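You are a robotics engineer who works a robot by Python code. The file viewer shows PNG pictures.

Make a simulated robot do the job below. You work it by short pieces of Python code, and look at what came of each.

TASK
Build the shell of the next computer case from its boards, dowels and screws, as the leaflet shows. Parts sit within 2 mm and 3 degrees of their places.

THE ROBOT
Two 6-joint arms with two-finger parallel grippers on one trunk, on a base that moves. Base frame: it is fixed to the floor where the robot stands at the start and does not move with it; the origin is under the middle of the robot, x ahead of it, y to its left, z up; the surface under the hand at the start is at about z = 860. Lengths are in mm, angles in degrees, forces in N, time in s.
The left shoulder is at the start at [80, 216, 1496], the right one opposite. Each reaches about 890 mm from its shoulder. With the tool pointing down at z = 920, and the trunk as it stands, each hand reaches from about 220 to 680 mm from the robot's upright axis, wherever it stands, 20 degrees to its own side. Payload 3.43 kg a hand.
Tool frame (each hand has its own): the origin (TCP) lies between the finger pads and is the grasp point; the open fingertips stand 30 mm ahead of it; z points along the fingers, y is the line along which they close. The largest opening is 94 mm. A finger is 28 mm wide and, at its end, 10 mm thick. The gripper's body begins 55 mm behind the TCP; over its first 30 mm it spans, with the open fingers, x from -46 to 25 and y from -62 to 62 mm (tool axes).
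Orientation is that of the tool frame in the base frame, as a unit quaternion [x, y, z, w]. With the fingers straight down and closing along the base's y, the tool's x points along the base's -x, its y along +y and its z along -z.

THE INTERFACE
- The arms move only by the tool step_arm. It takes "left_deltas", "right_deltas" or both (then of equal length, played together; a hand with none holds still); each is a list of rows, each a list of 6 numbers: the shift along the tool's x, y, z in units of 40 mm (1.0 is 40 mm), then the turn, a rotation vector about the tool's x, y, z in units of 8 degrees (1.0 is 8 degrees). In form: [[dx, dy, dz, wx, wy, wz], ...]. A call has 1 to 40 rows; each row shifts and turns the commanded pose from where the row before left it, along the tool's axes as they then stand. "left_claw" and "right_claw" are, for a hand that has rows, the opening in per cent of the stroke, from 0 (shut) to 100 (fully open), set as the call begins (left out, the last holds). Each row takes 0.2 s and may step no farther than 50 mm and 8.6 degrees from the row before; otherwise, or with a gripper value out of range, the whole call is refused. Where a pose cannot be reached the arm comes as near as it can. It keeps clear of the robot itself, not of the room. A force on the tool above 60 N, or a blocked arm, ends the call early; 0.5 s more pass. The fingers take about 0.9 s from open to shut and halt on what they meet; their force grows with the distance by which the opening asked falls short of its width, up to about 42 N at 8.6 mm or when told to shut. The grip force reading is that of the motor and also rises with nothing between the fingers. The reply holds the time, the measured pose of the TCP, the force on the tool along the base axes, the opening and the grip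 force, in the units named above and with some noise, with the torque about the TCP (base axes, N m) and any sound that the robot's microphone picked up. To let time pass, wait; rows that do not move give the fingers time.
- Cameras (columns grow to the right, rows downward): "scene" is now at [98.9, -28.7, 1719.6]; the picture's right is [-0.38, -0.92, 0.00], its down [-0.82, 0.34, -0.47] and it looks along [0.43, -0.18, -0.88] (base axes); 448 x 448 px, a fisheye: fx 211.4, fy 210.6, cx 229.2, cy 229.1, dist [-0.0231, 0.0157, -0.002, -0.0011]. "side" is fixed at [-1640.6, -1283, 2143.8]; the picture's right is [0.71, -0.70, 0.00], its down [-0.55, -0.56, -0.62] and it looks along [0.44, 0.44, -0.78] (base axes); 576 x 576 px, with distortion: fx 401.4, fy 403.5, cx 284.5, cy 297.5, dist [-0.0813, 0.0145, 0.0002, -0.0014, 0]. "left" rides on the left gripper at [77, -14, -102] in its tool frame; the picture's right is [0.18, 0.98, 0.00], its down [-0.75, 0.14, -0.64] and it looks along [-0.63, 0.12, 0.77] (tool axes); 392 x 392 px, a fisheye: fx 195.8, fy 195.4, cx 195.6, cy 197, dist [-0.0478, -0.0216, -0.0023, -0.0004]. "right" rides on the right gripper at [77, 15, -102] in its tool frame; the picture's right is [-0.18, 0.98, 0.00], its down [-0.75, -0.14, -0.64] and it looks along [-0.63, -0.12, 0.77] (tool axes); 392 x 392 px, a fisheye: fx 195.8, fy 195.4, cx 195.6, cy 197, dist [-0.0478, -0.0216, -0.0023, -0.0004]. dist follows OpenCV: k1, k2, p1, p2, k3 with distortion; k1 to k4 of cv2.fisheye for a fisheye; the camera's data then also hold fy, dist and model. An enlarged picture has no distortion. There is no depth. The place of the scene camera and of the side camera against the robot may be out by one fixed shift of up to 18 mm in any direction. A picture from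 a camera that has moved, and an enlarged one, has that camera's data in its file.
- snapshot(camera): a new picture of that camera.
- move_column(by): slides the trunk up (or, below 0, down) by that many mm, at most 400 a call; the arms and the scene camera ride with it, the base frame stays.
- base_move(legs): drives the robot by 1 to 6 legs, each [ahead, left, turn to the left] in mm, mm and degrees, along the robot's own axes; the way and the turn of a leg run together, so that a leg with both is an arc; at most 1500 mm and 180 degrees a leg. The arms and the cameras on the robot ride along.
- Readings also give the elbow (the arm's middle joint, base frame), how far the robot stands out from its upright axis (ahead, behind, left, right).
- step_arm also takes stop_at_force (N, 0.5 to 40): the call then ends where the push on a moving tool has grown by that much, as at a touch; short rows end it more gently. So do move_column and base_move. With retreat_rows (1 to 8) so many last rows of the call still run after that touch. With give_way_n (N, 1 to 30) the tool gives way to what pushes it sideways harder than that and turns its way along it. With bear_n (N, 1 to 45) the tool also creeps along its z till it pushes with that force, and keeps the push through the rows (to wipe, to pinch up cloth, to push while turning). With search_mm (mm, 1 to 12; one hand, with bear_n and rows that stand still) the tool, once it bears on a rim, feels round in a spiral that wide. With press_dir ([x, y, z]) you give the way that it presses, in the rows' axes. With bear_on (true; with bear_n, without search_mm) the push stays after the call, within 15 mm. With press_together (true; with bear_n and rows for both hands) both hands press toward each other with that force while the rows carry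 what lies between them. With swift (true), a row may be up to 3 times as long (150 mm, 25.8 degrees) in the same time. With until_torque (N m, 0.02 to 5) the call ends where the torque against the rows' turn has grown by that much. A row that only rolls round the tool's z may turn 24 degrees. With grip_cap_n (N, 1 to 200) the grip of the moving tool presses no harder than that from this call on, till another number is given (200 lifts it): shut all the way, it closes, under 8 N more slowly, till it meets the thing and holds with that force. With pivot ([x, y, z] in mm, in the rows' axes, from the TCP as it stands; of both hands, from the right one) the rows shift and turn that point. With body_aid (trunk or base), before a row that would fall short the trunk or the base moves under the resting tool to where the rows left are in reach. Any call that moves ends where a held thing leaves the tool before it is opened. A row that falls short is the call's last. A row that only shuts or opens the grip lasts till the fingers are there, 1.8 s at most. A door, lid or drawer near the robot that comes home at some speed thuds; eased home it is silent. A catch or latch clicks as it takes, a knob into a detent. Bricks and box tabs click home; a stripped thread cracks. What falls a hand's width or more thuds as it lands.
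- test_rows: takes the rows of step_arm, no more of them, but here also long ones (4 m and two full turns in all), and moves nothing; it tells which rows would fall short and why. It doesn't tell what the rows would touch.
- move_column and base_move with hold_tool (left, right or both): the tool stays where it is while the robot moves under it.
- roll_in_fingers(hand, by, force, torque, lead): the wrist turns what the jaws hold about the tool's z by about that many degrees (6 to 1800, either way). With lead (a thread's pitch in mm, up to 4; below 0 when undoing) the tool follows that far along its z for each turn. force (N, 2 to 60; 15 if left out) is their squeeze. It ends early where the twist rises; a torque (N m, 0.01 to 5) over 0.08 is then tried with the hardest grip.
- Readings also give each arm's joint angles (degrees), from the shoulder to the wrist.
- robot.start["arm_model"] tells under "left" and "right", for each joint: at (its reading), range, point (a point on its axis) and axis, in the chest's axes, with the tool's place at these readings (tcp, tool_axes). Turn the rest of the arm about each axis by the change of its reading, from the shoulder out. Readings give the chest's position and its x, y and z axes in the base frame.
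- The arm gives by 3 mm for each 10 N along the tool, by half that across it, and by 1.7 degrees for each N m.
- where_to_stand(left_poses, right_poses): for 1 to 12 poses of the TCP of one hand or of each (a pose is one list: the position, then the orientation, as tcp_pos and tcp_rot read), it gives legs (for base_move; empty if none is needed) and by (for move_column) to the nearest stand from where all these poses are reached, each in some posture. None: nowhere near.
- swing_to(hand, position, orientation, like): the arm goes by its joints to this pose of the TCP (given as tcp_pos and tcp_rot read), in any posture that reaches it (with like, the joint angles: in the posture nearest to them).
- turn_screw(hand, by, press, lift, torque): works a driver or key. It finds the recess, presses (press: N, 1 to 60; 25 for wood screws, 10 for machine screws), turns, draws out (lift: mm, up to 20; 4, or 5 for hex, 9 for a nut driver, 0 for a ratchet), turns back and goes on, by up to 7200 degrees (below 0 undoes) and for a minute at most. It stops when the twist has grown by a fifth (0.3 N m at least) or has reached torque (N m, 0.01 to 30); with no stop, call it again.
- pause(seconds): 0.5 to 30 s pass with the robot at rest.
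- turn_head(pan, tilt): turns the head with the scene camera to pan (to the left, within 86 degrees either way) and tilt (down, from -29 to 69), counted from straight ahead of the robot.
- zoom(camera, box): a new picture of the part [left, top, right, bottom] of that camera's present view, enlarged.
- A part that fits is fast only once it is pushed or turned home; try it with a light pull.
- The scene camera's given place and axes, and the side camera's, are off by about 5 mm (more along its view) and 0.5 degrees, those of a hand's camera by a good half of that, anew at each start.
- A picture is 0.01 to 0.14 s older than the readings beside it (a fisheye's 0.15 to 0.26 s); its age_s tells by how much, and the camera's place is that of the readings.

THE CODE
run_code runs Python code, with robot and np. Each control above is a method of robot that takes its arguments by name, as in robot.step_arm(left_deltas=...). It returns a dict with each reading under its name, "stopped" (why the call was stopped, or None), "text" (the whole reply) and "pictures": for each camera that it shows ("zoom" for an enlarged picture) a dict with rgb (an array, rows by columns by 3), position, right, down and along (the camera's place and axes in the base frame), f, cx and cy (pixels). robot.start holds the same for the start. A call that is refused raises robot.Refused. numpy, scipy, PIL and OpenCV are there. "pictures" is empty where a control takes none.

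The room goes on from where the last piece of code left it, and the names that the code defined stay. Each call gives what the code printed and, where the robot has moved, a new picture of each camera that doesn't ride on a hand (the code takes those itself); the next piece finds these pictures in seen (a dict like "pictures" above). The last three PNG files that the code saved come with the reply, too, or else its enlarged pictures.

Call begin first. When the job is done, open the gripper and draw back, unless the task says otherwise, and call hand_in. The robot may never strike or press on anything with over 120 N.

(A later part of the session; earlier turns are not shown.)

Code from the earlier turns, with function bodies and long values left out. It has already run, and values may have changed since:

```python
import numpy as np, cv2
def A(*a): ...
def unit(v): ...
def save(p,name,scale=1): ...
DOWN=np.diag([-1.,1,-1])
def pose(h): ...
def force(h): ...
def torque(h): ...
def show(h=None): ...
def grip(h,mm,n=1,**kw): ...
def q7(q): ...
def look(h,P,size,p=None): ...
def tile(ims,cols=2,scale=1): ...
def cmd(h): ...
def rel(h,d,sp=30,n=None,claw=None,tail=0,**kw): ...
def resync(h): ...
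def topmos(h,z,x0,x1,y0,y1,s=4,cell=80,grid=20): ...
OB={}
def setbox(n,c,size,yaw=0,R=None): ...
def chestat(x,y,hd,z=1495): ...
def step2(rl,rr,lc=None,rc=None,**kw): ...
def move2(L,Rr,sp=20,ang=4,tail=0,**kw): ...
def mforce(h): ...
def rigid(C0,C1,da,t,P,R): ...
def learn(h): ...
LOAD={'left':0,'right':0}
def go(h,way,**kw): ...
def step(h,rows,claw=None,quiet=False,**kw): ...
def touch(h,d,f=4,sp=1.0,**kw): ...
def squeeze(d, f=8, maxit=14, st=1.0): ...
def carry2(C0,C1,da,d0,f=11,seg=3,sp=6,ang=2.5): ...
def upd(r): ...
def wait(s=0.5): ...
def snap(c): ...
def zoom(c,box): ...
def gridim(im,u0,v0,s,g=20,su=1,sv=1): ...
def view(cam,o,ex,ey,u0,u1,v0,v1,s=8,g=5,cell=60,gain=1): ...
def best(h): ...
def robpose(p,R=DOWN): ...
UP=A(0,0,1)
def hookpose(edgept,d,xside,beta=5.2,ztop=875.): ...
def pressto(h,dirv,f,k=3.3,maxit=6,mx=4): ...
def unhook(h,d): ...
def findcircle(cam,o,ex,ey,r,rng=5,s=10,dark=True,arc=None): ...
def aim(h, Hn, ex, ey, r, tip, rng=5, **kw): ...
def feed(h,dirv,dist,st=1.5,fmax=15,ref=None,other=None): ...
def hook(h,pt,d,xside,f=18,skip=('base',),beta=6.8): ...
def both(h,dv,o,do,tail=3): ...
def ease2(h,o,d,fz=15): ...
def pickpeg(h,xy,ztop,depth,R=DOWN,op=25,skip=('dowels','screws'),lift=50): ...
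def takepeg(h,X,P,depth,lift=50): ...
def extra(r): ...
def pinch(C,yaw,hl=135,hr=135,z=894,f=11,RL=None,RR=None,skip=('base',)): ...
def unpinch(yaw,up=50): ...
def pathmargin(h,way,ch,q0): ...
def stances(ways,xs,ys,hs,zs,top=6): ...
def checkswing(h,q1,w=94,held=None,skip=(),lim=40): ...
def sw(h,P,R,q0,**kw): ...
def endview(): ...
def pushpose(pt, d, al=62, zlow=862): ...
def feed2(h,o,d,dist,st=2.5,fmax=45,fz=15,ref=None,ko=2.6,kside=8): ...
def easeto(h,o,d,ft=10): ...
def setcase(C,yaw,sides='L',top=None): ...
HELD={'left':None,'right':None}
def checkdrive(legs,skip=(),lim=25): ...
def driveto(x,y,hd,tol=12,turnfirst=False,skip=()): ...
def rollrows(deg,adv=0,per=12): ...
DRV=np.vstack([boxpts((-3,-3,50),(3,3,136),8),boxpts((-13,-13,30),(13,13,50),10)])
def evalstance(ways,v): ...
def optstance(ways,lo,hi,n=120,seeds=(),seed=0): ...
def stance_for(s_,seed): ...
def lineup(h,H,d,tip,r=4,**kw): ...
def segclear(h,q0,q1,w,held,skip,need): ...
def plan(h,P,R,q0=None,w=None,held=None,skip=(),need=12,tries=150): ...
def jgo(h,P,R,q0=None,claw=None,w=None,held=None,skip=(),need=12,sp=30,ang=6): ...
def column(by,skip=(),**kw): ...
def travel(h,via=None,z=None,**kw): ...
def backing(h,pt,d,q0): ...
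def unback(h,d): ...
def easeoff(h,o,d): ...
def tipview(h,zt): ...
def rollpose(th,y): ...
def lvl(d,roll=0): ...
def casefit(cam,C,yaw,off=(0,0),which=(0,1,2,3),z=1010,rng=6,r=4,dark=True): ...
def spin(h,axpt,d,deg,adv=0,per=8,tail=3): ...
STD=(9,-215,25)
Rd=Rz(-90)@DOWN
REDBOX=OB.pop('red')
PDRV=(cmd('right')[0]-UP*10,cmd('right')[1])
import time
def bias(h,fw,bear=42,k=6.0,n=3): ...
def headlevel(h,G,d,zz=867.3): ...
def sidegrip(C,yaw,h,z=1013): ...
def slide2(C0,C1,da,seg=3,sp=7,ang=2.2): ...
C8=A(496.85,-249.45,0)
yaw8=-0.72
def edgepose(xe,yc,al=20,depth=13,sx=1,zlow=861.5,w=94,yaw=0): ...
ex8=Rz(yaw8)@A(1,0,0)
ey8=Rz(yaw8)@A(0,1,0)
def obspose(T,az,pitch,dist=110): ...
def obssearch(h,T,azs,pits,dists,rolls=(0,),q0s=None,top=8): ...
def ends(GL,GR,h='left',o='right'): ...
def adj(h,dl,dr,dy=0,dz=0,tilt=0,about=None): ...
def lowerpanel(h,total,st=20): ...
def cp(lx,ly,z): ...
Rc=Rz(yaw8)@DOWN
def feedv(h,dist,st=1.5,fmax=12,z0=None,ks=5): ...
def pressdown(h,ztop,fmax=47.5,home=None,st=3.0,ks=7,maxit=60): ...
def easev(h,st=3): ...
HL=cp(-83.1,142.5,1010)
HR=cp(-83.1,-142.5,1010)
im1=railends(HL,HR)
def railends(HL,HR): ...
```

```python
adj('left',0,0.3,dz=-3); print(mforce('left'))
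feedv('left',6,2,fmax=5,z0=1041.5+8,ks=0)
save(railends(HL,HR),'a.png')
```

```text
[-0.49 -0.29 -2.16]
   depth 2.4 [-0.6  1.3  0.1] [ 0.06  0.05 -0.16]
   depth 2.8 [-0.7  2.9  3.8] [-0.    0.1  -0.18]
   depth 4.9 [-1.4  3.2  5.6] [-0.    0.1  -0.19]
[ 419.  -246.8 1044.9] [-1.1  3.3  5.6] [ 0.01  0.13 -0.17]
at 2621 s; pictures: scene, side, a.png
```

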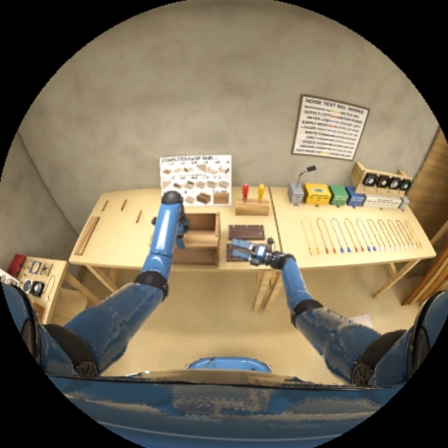

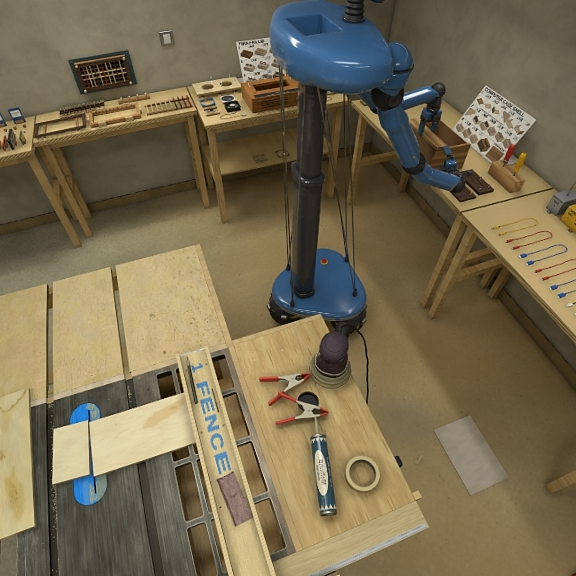

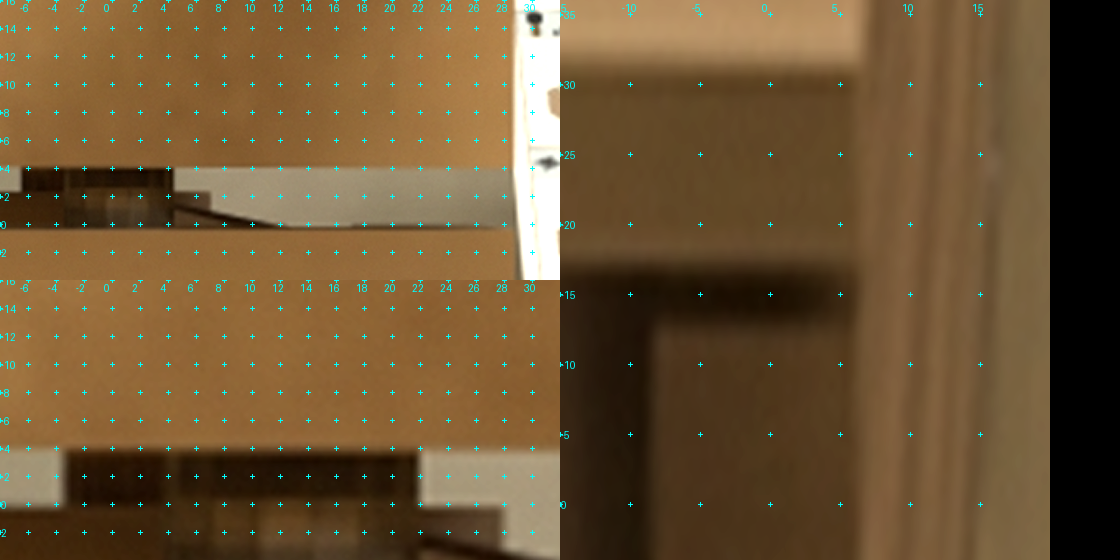

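```python
easev('left'); grip('left',80,n=2); HELD['left']=None; LOAD['left']=0; resync('left')
setbox('railF',cp(-77.5,0,1017.5),[65,300,15],yaw8)
P,R=best('left'); rel('left',UP*(1068-P[2]),sp=6,tail=1); grip('left',0,n=2)
P,R=best('left'); rel('left',cp(-83,0,1066)-P,sp=6,tail=1)
touch('left',[0,0,-12],f=3,sp=1.5)
pressdown('left',1025,fmax=43)
save(railends(HL,HR),'a.png')
```

```text
eased [ 419.  -246.3 1044.6] [-1.3  1.1  0.3]
  touch left stopped in row 7 ( [ 414.7 -246.9 1061.2] [0.4 0.2 1. ] 
   proud 6.1 [ 414.7 -247. ] [-0.9  0.2  6.4] [-0.05  0.04  0.01]
   proud 3.5 [ 414.8 -246.7] [-1.6  2.4 13.2] [0.03 0.15 0.  ]
   proud 1.1 [ 414.8 -247.5] [-0.6  1.5 21. ] [-0.04  0.12 -0.02]
   proud -0.3 [ 415.6 -248.2] [-3.4  1.9 29.6] [-0.03  0.26  0.01]
   proud -0.3 [ 415.5 -248.1] [-2.2  0.9 34.3] [-0.03  0.26  0.  ]
   proud -0.3 [ 415.4 -248.2] [-0.3  0.4 37.2] [-0.04  0.24  0.  ]
   proud -0.3 [ 415.4 -248.2] [-0.4  1.  39.1] [-0.07  0.28  0.01]
   proud -0.3 [ 415.3 -248.1] [-1.   1.1 41.7] [-0.03  0.31  0.03]
   proud -0.3 [ 415.3 -248.1] [-1.9  1.8 45.6] [-0.04  0.29 -0.01]
[ 414.9 -247.8 1055. ] [-1.5  0.9 45.8] [-0.02  0.34 -0.02]
at 2640 s; pictures: scene, side, a.png
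```

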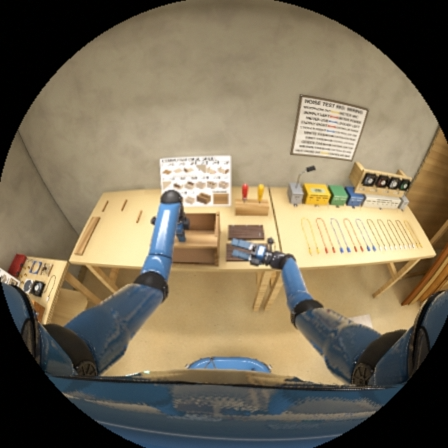

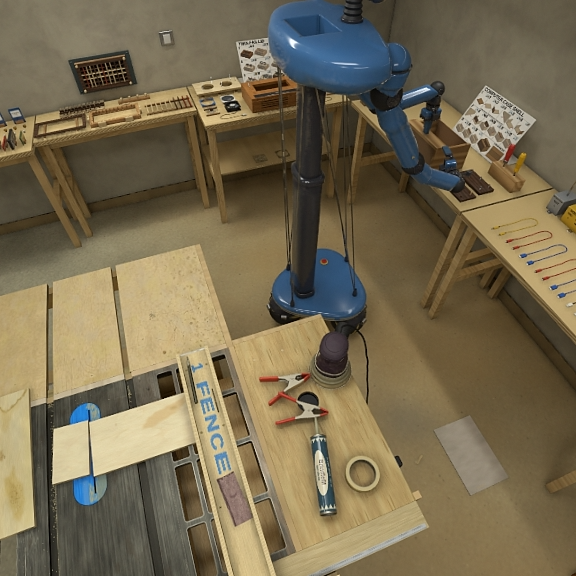

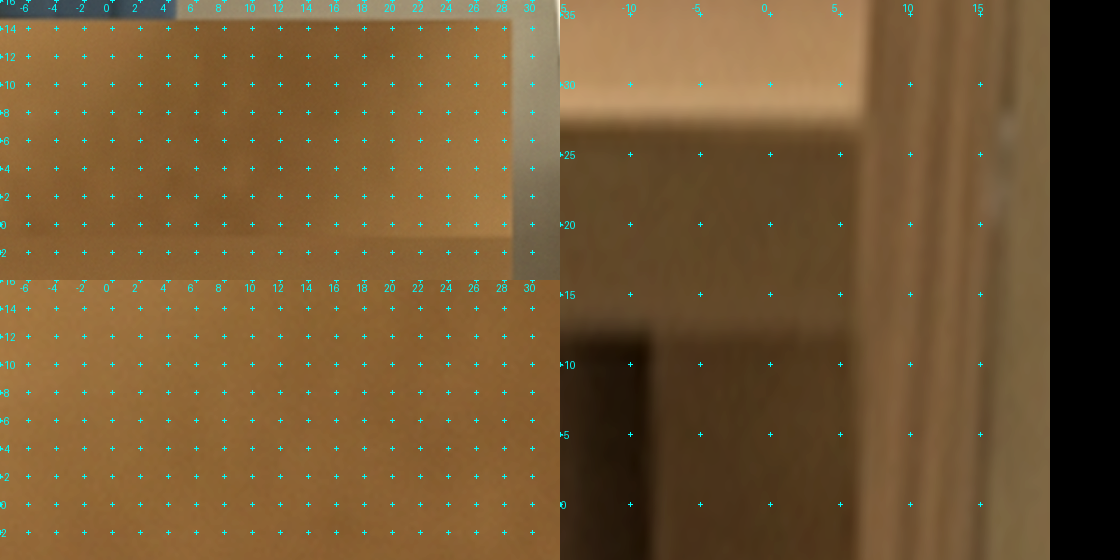

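```python
easev('left'); rel('left',UP*35,sp=6,tail=1); learn('left')
P,R=cmd('right'); go('right',[(P-R[:,2]*30+UP*30,R)]); travel('right',z=1170); travel('left',z=1170)
OB.pop('dowFL'); OB.pop('dowFR')
save(tile([look('left',cp(-110,142,1010),60),look('scene',cp(-90,142,1010),100)]),'b.png')
driveto(10,-570,0)
jgo('left',A(615.5,-535.5,990),DOWN,[-20,30,60,0,-95,20],claw=25)
X,P,im=pickpeg('left',(615.5,-535.5),895,5); save(im,'a.png')
```

```text
eased [ 413.1 -248.1 1054.4] [0.3 0.1 1. ]
  right path margin 18, end [  6.  19.  56.  94. -77. 154.] {}
  jgo right 2 pts; q [ -1.  -3. 135.  -0. -87.   0.] err [ 0.7 -0.2  1.7]
  jgo left 2 pts; q [ -0.  -4. 136.  -0. -87.   0.] err [ 0.4 -0.8 -1.6]
  base [   8.8 -571.3   -0.4]
  jgo left 2 pts; q [-18.  34.  60.   0. -93.  19.] err [-0.9  1.2  0.5]
  left path margin 25, end [-18.  35.  52.  -0. -87.  19.] {}
  left path margin 34, end [-18.  36.  45.   0. -81.  19.] {}
  top at [ 616.  -537.7  895. ] tool [-1.7 -1.2 39.3] score 0.25
at 2671 s; pictures: scene, side, b.png, a.png
```

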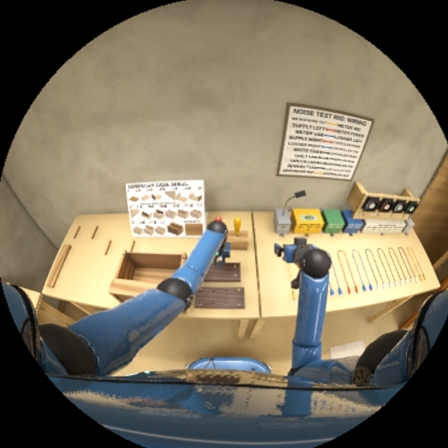

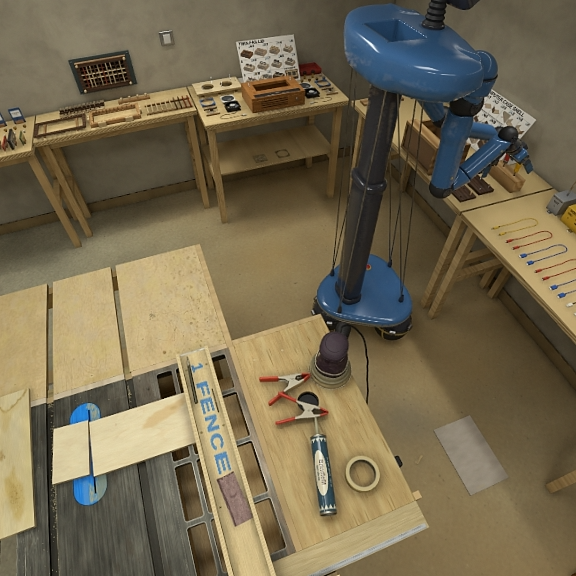

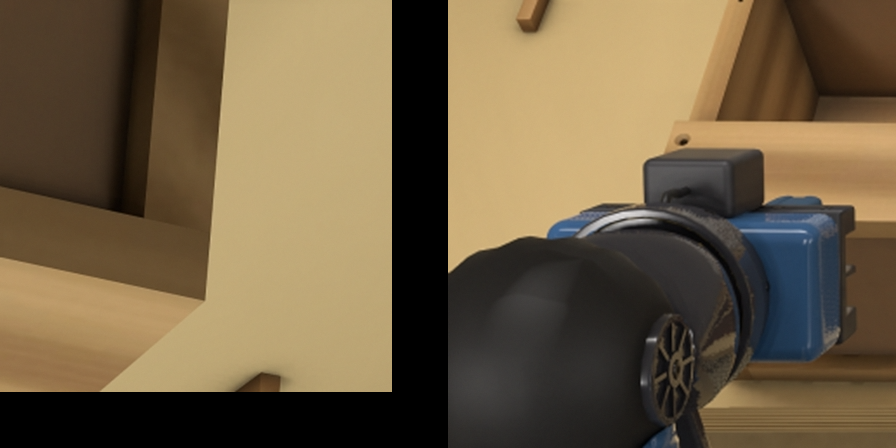

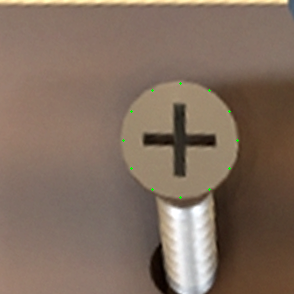

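```python
imL=takepeg('left',X+A(0,1.4,0),P,6)
P,R=cmd('left'); go('left',[(P+UP*40,R)]); travel('left',z=1170)
jgo('right',A(560.8,-606,990),DOWN,[-20,25,70,0,-100,-20],claw=25)
X,P,im=pickpeg('right',(560.8,-606.5),895,5); save(tile([imL,im]),'a.png')
```

```text
closed 6.3 [ 0.8  0.1 -0.7]
  left path margin 18, end [-18.  34.  62.   0. -97.  19.] {}
  jgo left 2 pts; q [  0.  -4. 136.   0. -87.  -1.] err [1.5 0.9 0.2]
  jgo right 2 pts; q [-22.  25.  74.   0. -99.  21.] err [1.5 0.4 0.4]
  right path margin 19, end [-22.  25.  69.  -0. -94.  21.] {}
  right path margin 24, end [-22.  25.  64.   0. -89.  21.] {}
  top at [ 561.3 -607.   895. ] tool [-0.1 -0.1 40. ] score 0.29
at 2687 s; pictures: scene, side, a.png
```

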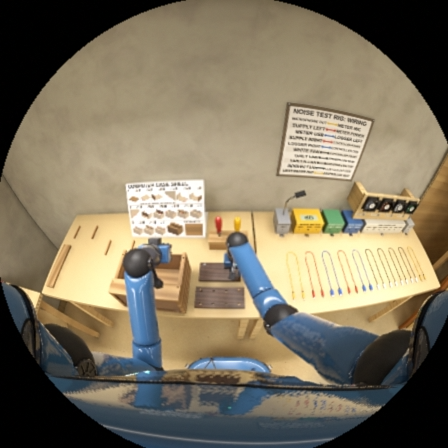

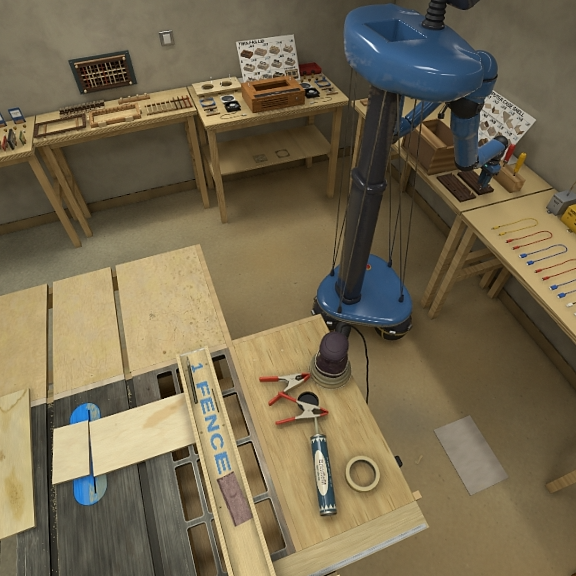

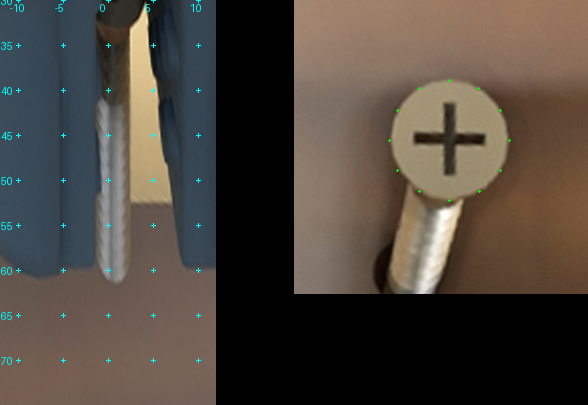

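```python
imR=takepeg('right',X+A(0,1.0,0),P,6.5)
P,R=cmd('right'); go('right',[(P+UP*40,R)]); travel('right',z=1170)
SL=cp(-58,142.5,1025); SR=cp(-58,-142.5,1025)
driveto(-250,-248,0)
tipL=A(0.3,0.6,60.5)
jgo('left',SL+UP*(60+18),Rc,[-7,45,55,0,-100,7])
sh,e,im,X=aim('left',SL,A(0,-1,0),A(-1,0,0),4.2,tipL)
P,R=best('left'); c=snap('right')['position']; v=unit((P-c)*A(1,1,0)); u=np.cross(v,UP); print(u)
save(tile([imR,im,view('right',P,u,-UP,-20,20,15,85,s=6)],3),'a.png')
```

```text
closed 6.2 [ 0.3 -0.7  0.2]
  right path margin 13, end [ -22.   25.   77.    0. -102.   21.] {}
  jgo right 2 pts; q [ -0.  -4. 136.  -0. -87.   0.] err [-0.1 -0.6  0.5]
  base [-246.8 -246.3    0.1]
  jgo left 2 pts; q [  -7.   49.   52.   -0. -101.    6.] err [ 2.2 -1.1 -1.7]
  hole [ 440.9 -106.2 1025. ] score 0.25 r 4.2 tool err [ 2.19  0.75 15.88]
[ 0.73 -0.68  0.  ]
at 2703 s; pictures: scene, side, a.png
```

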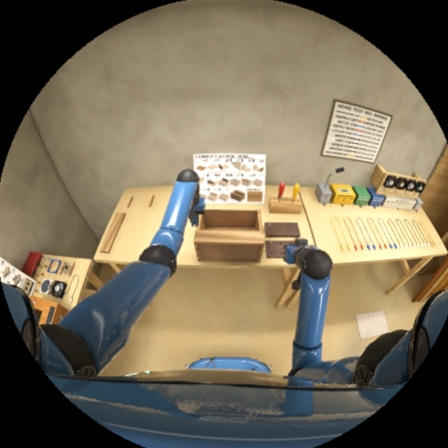

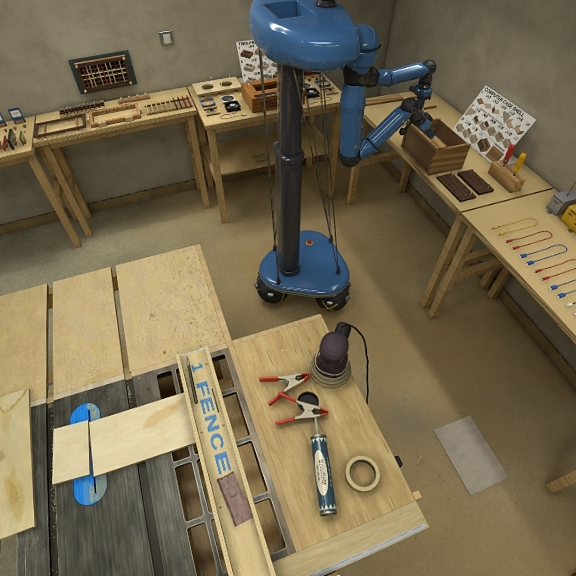

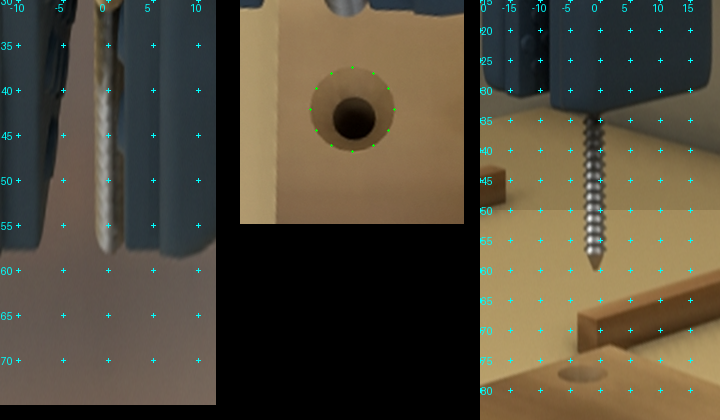

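```python
P,R=best('left'); rel('left',X+UP*3-(P+R@tipL),sp=4,tail=2)
P,R=best('left'); print(R.T@(X-P)-tipL)
im=view('right',X,u,-UP,-12,12,-18,6,s=14,g=2)
feedv('left',24,1.5,fmax=4,z0=1025+60,ks=5)
save(tile([im,view('right',X,u,-UP,-12,12,-18,6,s=14,g=2)]),'a.png')
```

```text
[-1.04 -0.54  3.28]
   depth -2.2 [0.3 0.1 0. ] [-0.01 -0.   -0.01]
   depth 0.0 [-0.2 -0.1 -0. ] [-0.04 -0.03  0.02]
   depth 0.0 [ 0.  -0.5 -0.3] [-0.03  0.02 -0.02]
   depth 1.4 [ 0.2 -0.2  0.1] [ 0.   -0.05  0.01]
   depth 3.0 [ 0.1  0.2 -0.2] [-0.    0.01  0.03]
   depth 3.3 [ 0.3 -0.2  0.1] [-0.01 -0.   -0.05]
   depth 5.0 [ 0.1  0.3 -0.1] [-0.    0.01 -0.04]
   depth 6.6 [-0.3 -0.   0.1] [0.   0.   0.02]
   depth 8.3 [ 0.  -0.1 -0.2] [0.01 0.03 0.02]
   depth 8.6 [ 0.   0.1 -0.1] [ 0.01  0.   -0.03]
   depth 10.6 [-0.2  0.6 -0.6] [ 0.05 -0.01 -0.03]
   depth 12.8 [ 0.2  0.2 -0.2] [ 0.02 -0.   -0.02]
   depth 14.8 [-0.   0.1  0.2] [-0.02 -0.01 -0.02]
   depth 15.8 [ 0.7 -0.   0.1] [-0.01 -0.04  0.  ]
   depth 18.0 [-0.  -0.  -0.3] [ 0.01 -0.03  0.  ]
   depth 18.3 [-0.3  0.4  1.8] [-0.    0.01  0.02]
at 2720 s; pictures: scene, side, a.png
```

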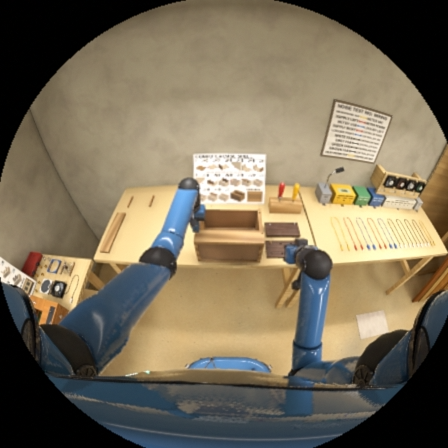

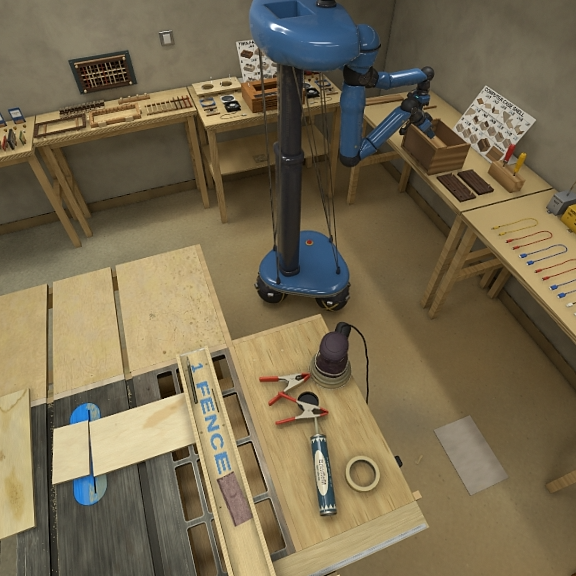

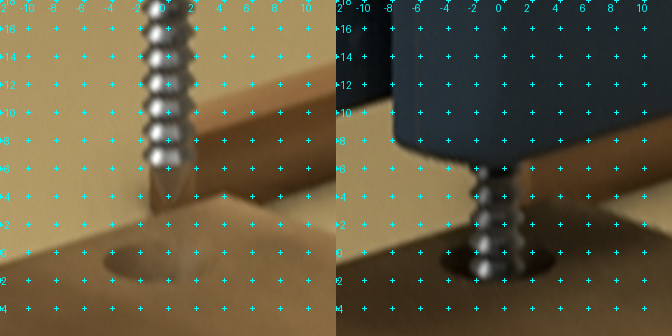

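```python
def bite(h):
    P,R=cmd(h); ax=P+R@A(0,0.3 if h=='left' else 0,25); dn=-UP
    spin(h,ax,dn,-60)
    pressto(h,dn,7,k=2.2)
    spin(h,ax,dn,75,adv=0.5); spin(h,ax,dn,75,adv=0.5)
    z=pose(h)[0][2]
    for i in range(8):
        rel(h,UP*1.1,tail=3); print('   pull',round(pose(h)[0][2]-z,1),mforce(h).round(1))
        if mforce(h)[2]<-2: break
bite('left')
```

```text
spin -60 F along 3.1 Ftool [-0.2  1.3 -3.1] T [-0.01  0.   -0.01]
  press left [-0.8  0.4  6.8] [ 440.6 -106.1 1066.5]
  spin 75 F along 6.6 Ftool [ 0.8  0.2 -6.6] T [-0.01  0.01 -0.06]
  spin 75 F along 6.6 Ftool [ 0.1 -0.9 -6.6] T [ 0.02 -0.01 -0.1 ]
   pull 0.0 [-0.5  0.2  4.9]
   pull 0.0 [-0.1  0.2  1.8]
   pull 0.0 [-0.9  0.2 -0.8]
   pull 0.0 [-0.7  0.2 -2. ]
at 2733 s; pictures: scene, side
```

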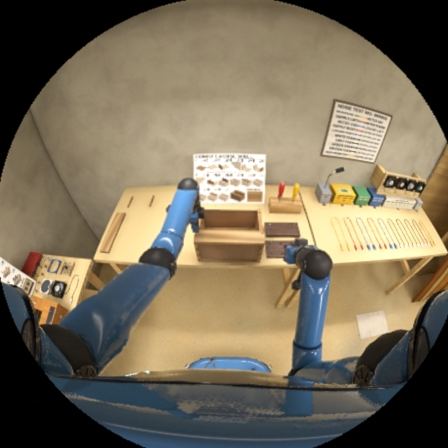

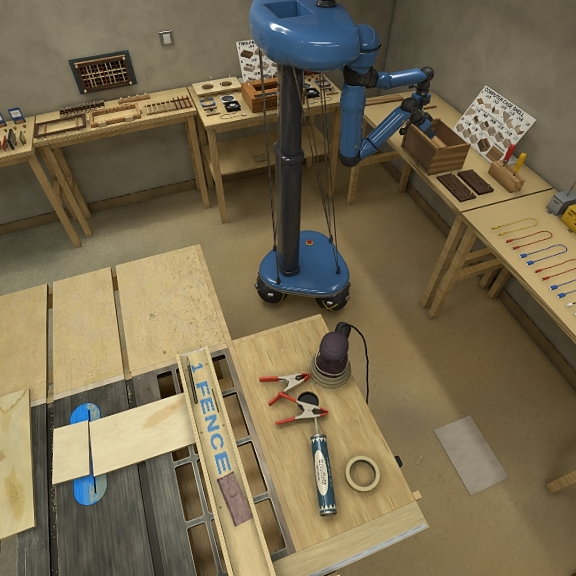

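```python
rel('left',-UP*0.8,tail=1); grip('left',22,n=2); rel('left',UP*32,sp=6,tail=1); learn('left')
im0=view('right',X,u,-UP,-12,12,-22,4,s=14,g=2); SLm=X.copy()
setbox('scrFL',SL+UP*8.5,[8,8,17]); travel('left',z=1170)
tipR=A(0.3,0,58)
jgo('right',SR+UP*(58+18),Rc,[-7,45,55,0,-100,-7])
sh,e,im,X=aim('right',SR,A(0,-1,0),A(-1,0,0),4.2,tipR)
P,R=best('right'); c=snap('left')['position']; v=unit((P-c)*A(1,1,0)); u=np.cross(v,UP); print(u,(X-P)@u)
save(tile([im0,im,view('left',P,u,-UP,-20,20,15,85,s=6)],3),'a.png')
```

```text
jgo left 2 pts; q [  0.  -3. 135.   0. -87.  -0.] err [ 0.  -0.5  1.2]
  jgo right 2 pts; q [  -7.   47.   56.    0. -103.    8.] err [-0.7  0.3  1. ]
  hole [ 436.8 -391.  1025. ] score 0.24 r 4.2 tool err [-0.66 -0.54 19.21]
[-0.75 -0.66  0.  ] -0.16861268668320492
at 2745 s; pictures: scene, side, a.png
```

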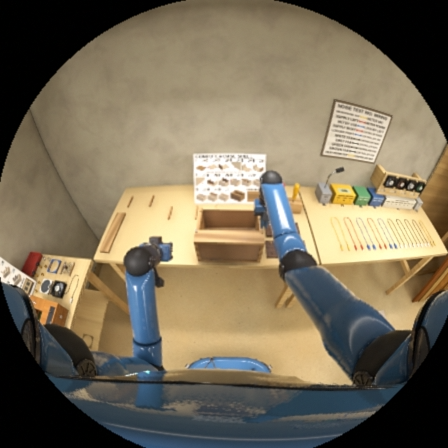

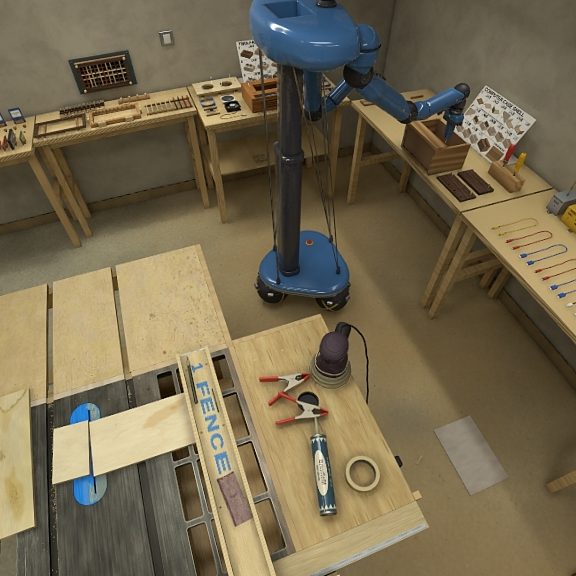

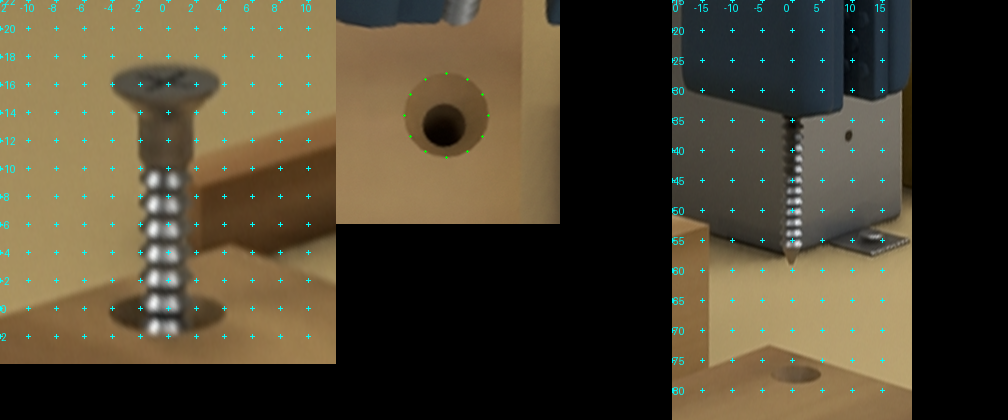

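```python
tipR=A(-0.3,0,58.7)
P,R=best('right'); rel('right',X+UP*3-(P+R@tipR),sp=4,tail=2)
P,R=best('right'); print(R.T@(X-P)-tipR)
im=view('left',X,u,-UP,-12,12,-18,6,s=14,g=2)
feedv('right',25.5,1.5,fmax=2.5,z0=1025+58.7,ks=5)
save(tile([im,view('left',X,u,-UP,-12,12,-18,6,s=14,g=2)]),'a.png')
```

```text
[ 0.02 -0.9   2.67]
   depth -0.6 [ 0.   0.3 -0.3] [0.05 0.02 0.  ]
   depth 1.8 [0.2 0.2 0. ] [ 0.03  0.01 -0.01]
   depth 2.3 [-0.2  0.6  0.2] [ 0.02 -0.04 -0.01]
   depth 4.8 [-0.1 -0.2 -0.3] [0.01 0.03 0.04]
   depth 6.2 [-0.  -0.5  0.1] [-0.03  0.01 -0.02]
   depth 6.4 [-0.9 -1.9  2.3] [-0.12  0.01  0.01]
   depth 7.6 [-0.2 -0.6  0.4] [-0.02 -0.01  0.  ]
   depth 9.2 [-0.8  0.1 -0.2] [ 0.01  0.04 -0.01]
   depth 11.6 [-0.5  0.1 -0.2] [ 0.    0.02 -0.01]
   depth 12.2 [ 0.3  0.1 -0.1] [ 0.02 -0.01 -0.01]
   depth 13.6 [-0.1  0.2 -0.1] [-0.01  0.02  0.01]
   depth 15.8 [1.1 0.1 0.7] [-0.   -0.02  0.04]
   depth 17.5 [-0.1  0.1  0.1] [ 0.    0.01 -0.01]
   depth 17.6 [-0.2 -0.2  1. ] [0.01 0.03 0.01]
   depth 18.0 [-0.4 -0.4  2.5] [-0.01  0.    0.  ]
   depth 18.1 [-0.7 -0.5  5.9] [-0.05  0.03  0.01]
at 2762 s; pictures: scene, side, a.png
```

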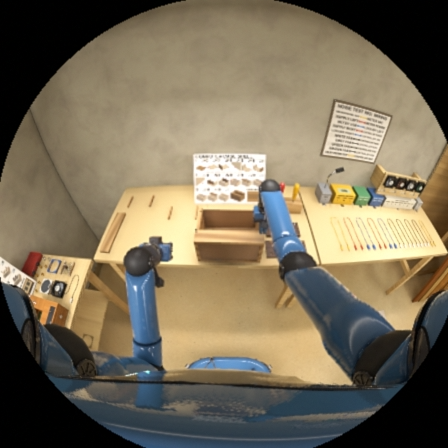

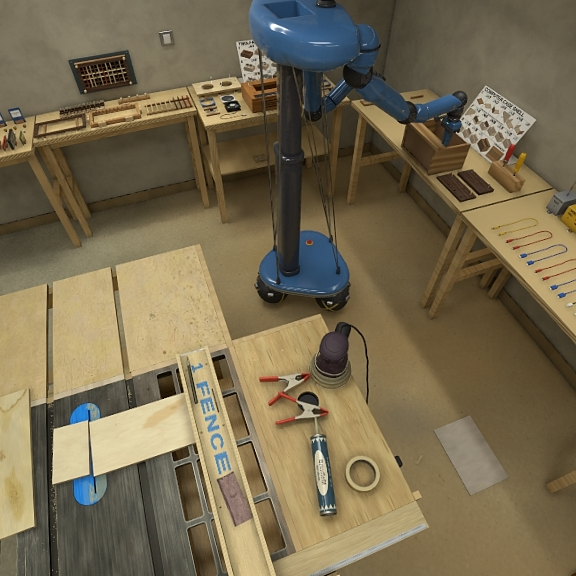

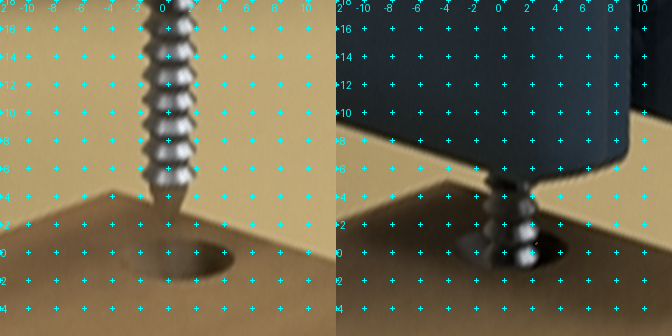

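```python
rel('right',UP*1.2,tail=2)
bite('right')
rel('right',-UP*0.8,tail=1); grip('right',22,n=2); rel('right',UP*32,sp=6,tail=1); learn('right')
save(view('left',X,u,-UP,-12,12,-22,4,s=14,g=2),'a.png'); SRm=X.copy()
setbox('scrFR',SR+UP*8.5,[8,8,17]); travel('right',z=1170)
for S_ in (SR,):
    ways=[('right',[(S_+UP*185,Rc),(S_+UP*120,Rc)],[[0,50,50,0,-100,0]])]
    for dx in (700,715,730,745):
        m,Q=evalstance(ways,(S_[0]-dx,S_[1]+216,0,1496)); print(dx,m,None if Q is None else [q.round(0) for q in Q[0]])
```

```text
spin -60 F along 4.0 Ftool [ 0.1 -0.9 -4. ] T [0.07 0.   0.01]
  press right [ 0.6 -1.9  5.8] [ 435.3 -389.9 1065.6]
  spin 75 F along 5.6 Ftool [-0.9 -0.3 -5.6] T [ 0.02 -0.04 -0.08]
  spin 75 F along 7.3 Ftool [-0.7  0.8 -7.3] T [-0.05 -0.03 -0.12]
   pull 0.7 [0.8 0.2 4.8]
   pull 0.5 [ 2.6 -0.3  3.1]
   pull 0.2 [1.8 0.  0.2]
   pull 0.3 [ 1.9  0.2 -0.7]
   pull 0.2 [ 1.5 -0.  -3.3]
  jgo right 2 pts; q [ -0.  -4. 135.  -0. -87.   0.] err [-1.6 -0.4 -1.6]
700 0.26044029779230016 [array([   0.,   54.,   60.,   -0., -115.,    1.]), array([   0.,   54.,   60.,   -0., -115.,    1.]), array([   0.,   51.,   55.,    0., -106.,    1.])]
715 3.6457330830450587 [array([   0.,   58.,   54.,    0., -111.,    1.]), array([   0.,   58.,   54.,    0., -111.,    1.]), array([   0.,   55.,   48.,    0., -103.,    1.])]
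730 7.685153825966935 [array([   0.,   61.,   46.,    0., -107.,    1.]), array([   0.,   61.,   46.,    0., -107.,    1.]), array([  0.,  59.,  38.,   0., -98.,   1.])]
745 4.8647909450333096 [array([   0.,   66.,   36.,    0., -102.,    1.]), array([   0.,   66.,   36.,    0., -102.,    1.]), array([  0.,  67.,  23.,   0., -90.,   1.])]
at 2785 s; pictures: scene, side, a.png
```

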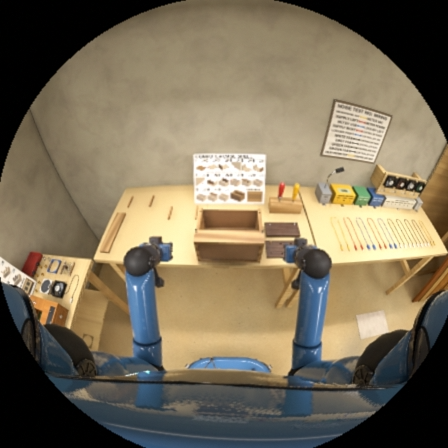

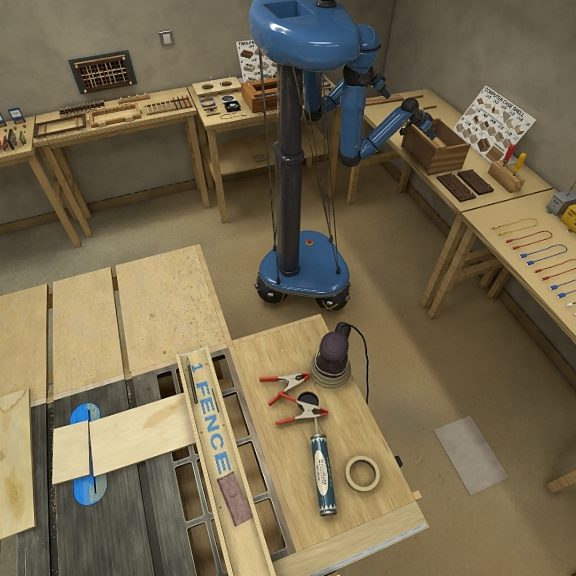

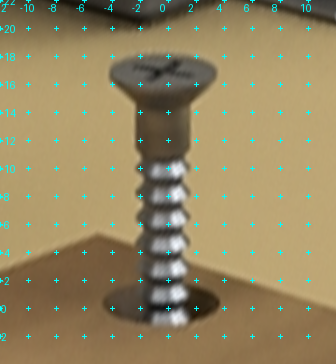

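```python
driveto(*STD)
jgo('right',A(756,-533,1106),Rd,[41,47,55,0,-102,74],claw=50)
save(tile([topmos('right',1058.3,730,786,-561,-505,s=7,grid=5),look('right',A(757,-533,1000),160)]),'a.png'); show('right')
```

```text
base [   8.  -214.8   24.9]
  jgo right 3 pts; q [  39.   47.   56.   -0. -103.   76.] err [1.  1.2 0.6]
right P [ 756.8 -531.9 1106.6] x [-0.001  1.    -0.004] z [-0.    -0.004 -1.   ] F [-0.1  0.4 -1.3] T [ 0.04 -0.01  0.01] w 47.2 g 0.0 q [  39   47   57    0 -103   75]
at 2796 s; pictures: scene, side, a.png
```

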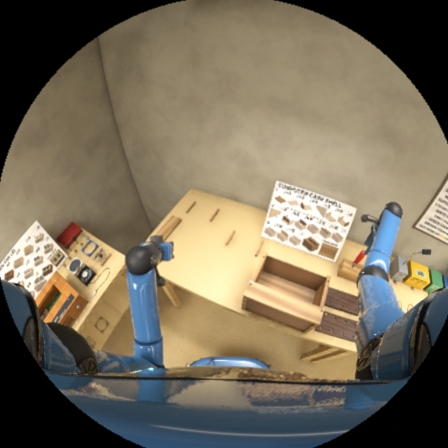

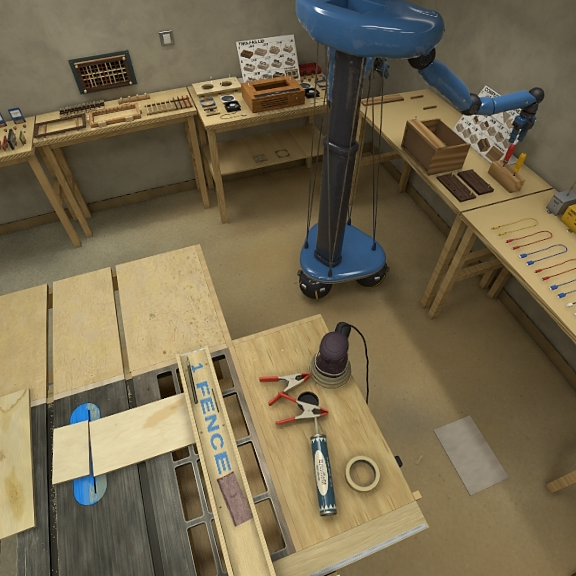

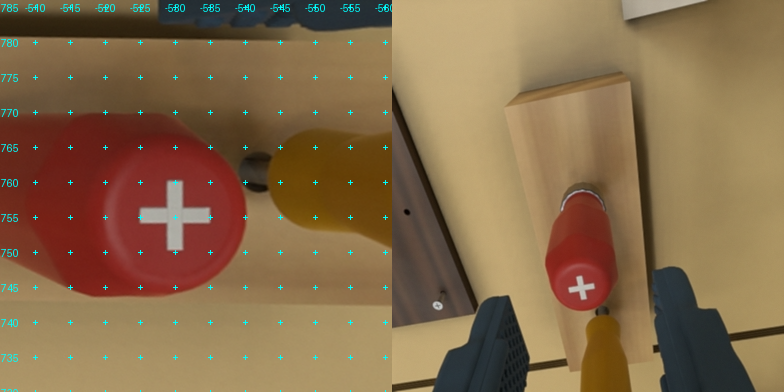

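```python
def takedriver(xy):
    global REDBOX,PDRV
    REDBOX=OB.pop('red')
    P,R=best('right'); rel('right',A(xy[0],xy[1],1070)-P,sp=10,tail=1)
    rel('right',[0,0,-62],sp=8,stop_at_force=5,tail=1); print(pose('right')[0],force('right'))
    touch('right',[0,0,-12],f=3,sp=1.0)
    rel('right',[0,0,0.3],tail=1); grip('right',0,n=3); show('right')
    rel('right',[0,0,10],sp=3,stop_at_force=12,tail=2)
    rel('right',[0,0,76],sp=8,stop_at_force=10,tail=1); HELD['right']=DRV; LOAD['right']=1.5
    P,R=best('right'); print(P)
    return tile([view('right',P,R[:,1],R[:,2],-12,12,100,150,s=9),view('scene',P,R[:,0],R[:,2],-25,25,20,150,s=4,g=10),look('right',P+R@A(0,0,136),40)],3)
save(takedriver((754.8,-531.0)),'a.png')
```

```text
[ 752.58 -531.25 1006.8 ] [ 0.33 -0.73 -0.6 ]
  touch right stopped in row 11  [ 753.6 -531.7 1001.7] [ 0.3 -0.3  1.8] 
right P [ 753.7 -530.4 1001.3] x [-0.001  1.    -0.004] z [-0.    -0.004 -1.   ] F [-0.2  0.7  3.1] T [-0.02  0.05  0.05] w 26.9 g 41.8 q [ 39  48  36   0 -84  76]
[ 755.16 -533.01 1085.93]
at 2810 s; pictures: scene, side, a.png
```

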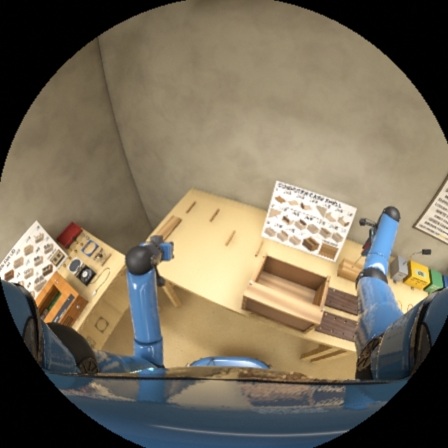

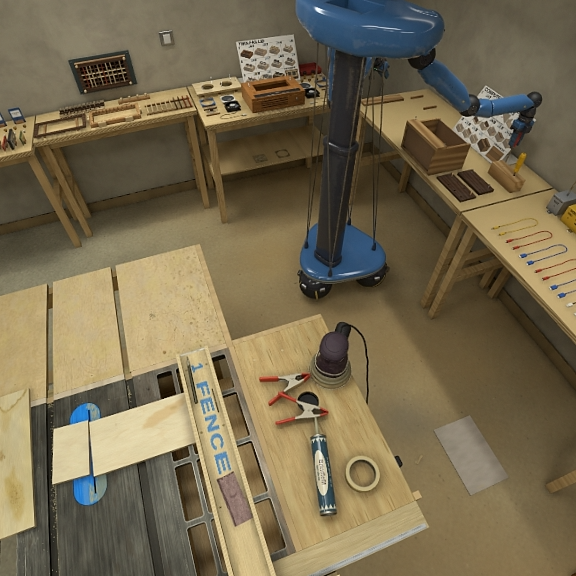

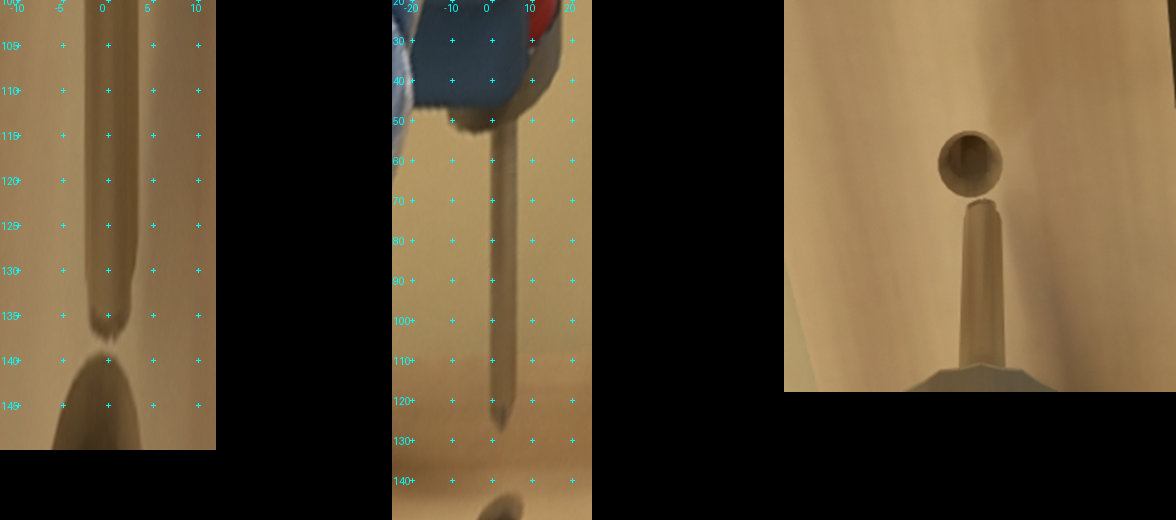

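```python
tipD=A(0.3,0.3,136.5)
P,R=cmd('right'); go('right',[(P+A(-40,25,15),R)],held=DRV)
travel('right',z=1200)
driveto(SRm[0]-732,SRm[1]+216,0,tol=6)
def overhead(S_,h='right'):
    jgo(h,A(S_[0],S_[1],1041.3+136.5+25),DOWN,[0,61,46,0,-107,0],held=DRV)
    sh,e,im,X=aim(h,A(S_[0],S_[1],1041.3),A(0,-1,0),A(-1,0,0),3.9,tipD,rng=3,dark=None)
    return X,tile([im,look(h,X,40),look('scene',X+UP*20,120)],3)
X,im=overhead(SRm); save(im,'a.png'); show('right')
```

```text
right path margin 4, end [  38.   38.   73.   -0. -111.   77.] {}
  jgo right 2 pts; q [ -0. -13. 138.  -0. -60.   0.] err [-0.6 -0.9  1.7]
  base [-297.3 -178.5   -0.1]
  jgo right 3 pts; q [   0.   62.   45.    0. -106.    0.] err [-1.1 -1.7 -0.6]
  hole [ 436.2 -390.4 1041.3] score 0.39 r 3.9 tool err [-0.63  0.76 25.1 ]
right P [ 435.9 -392.6 1202.3] x [-1.    -0.    -0.002] z [ 0.002 -0.002 -1.   ] F [-0.1 -0.8 -0.8] T [ 0.02 -0.02  0.01] w 27.1 g 41.8 q [   0   62   45    0 -106    0]
at 2826 s; pictures: scene, side, a.png
```

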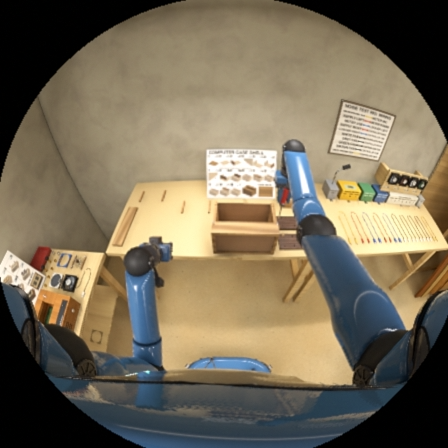

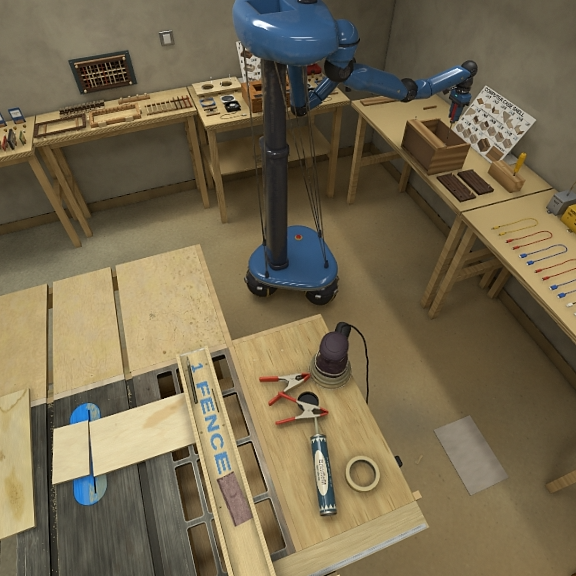

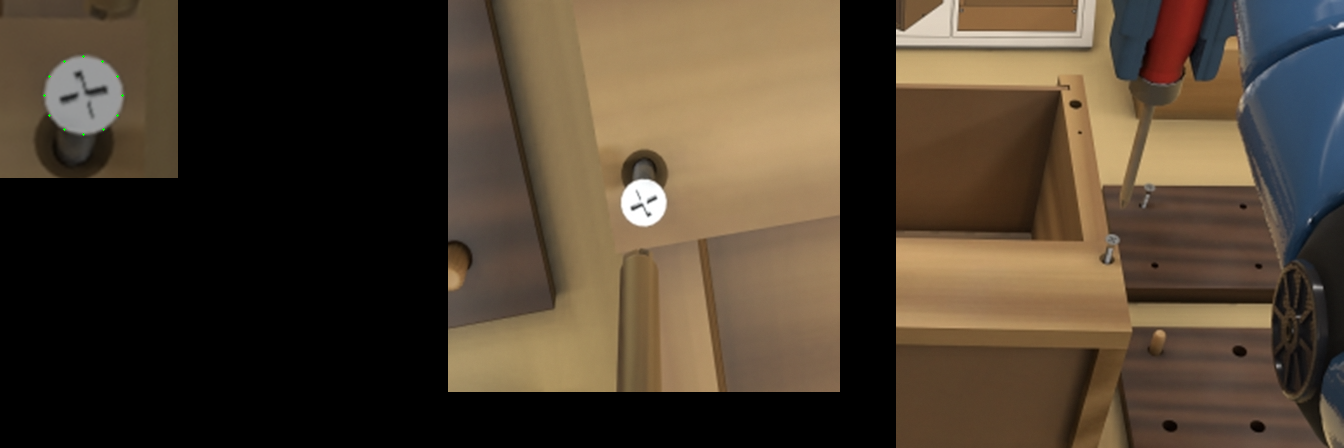

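```python
def tohead(X,h='right'):
    P,R=best(h); rel(h,X+UP*6-(P+R@tipD),sp=5,tail=2); P,R=best(h); e=X-(P+R@tipD); print('  err',e.round(1))
    if np.hypot(e[0],e[1])>1.1: rel(h,A(e[0],e[1],0)*0.8,tail=2); P,R=best(h); print('  err',(X-(P+R@tipD)).round(1))
def turn(X,h='right'):
    t0=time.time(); r=upd(robot.turn_screw(hand=h,by=3600,press=25,lift=0)); resync(h); print(r['stopped'],'|',extra(r),round(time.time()-t0),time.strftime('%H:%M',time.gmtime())); show(h)
    P,R=pose(h); print('  tip above rail %.1f'%((P+R@tipD)[2]-1025),(P+R@tipD)[:2].round(1))
    save(tile([look(h,A(X[0],X[1],1030),40),look('scene',A(X[0],X[1],1030),120)],2),'a.png'); return r
tohead(X); r=turn(X)
```

```text
err [-1.2  1.  -5.3]
  err [-0.9  0.1 -6.4]
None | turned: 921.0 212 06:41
right P [ 435.1 -390.  1169.8] x [0.525 0.851 0.001] z [ 0.008 -0.003 -1.   ] F [1.1 0.2 6.3] T [-0.01 -0.1  -0.02] w 27.1 g 41.9 q [   0   60   42    0 -102  122]
  tip above rail 8.3 [ 436.6 -390.4]
at 2887 s; pictures: scene, side, a.png
```

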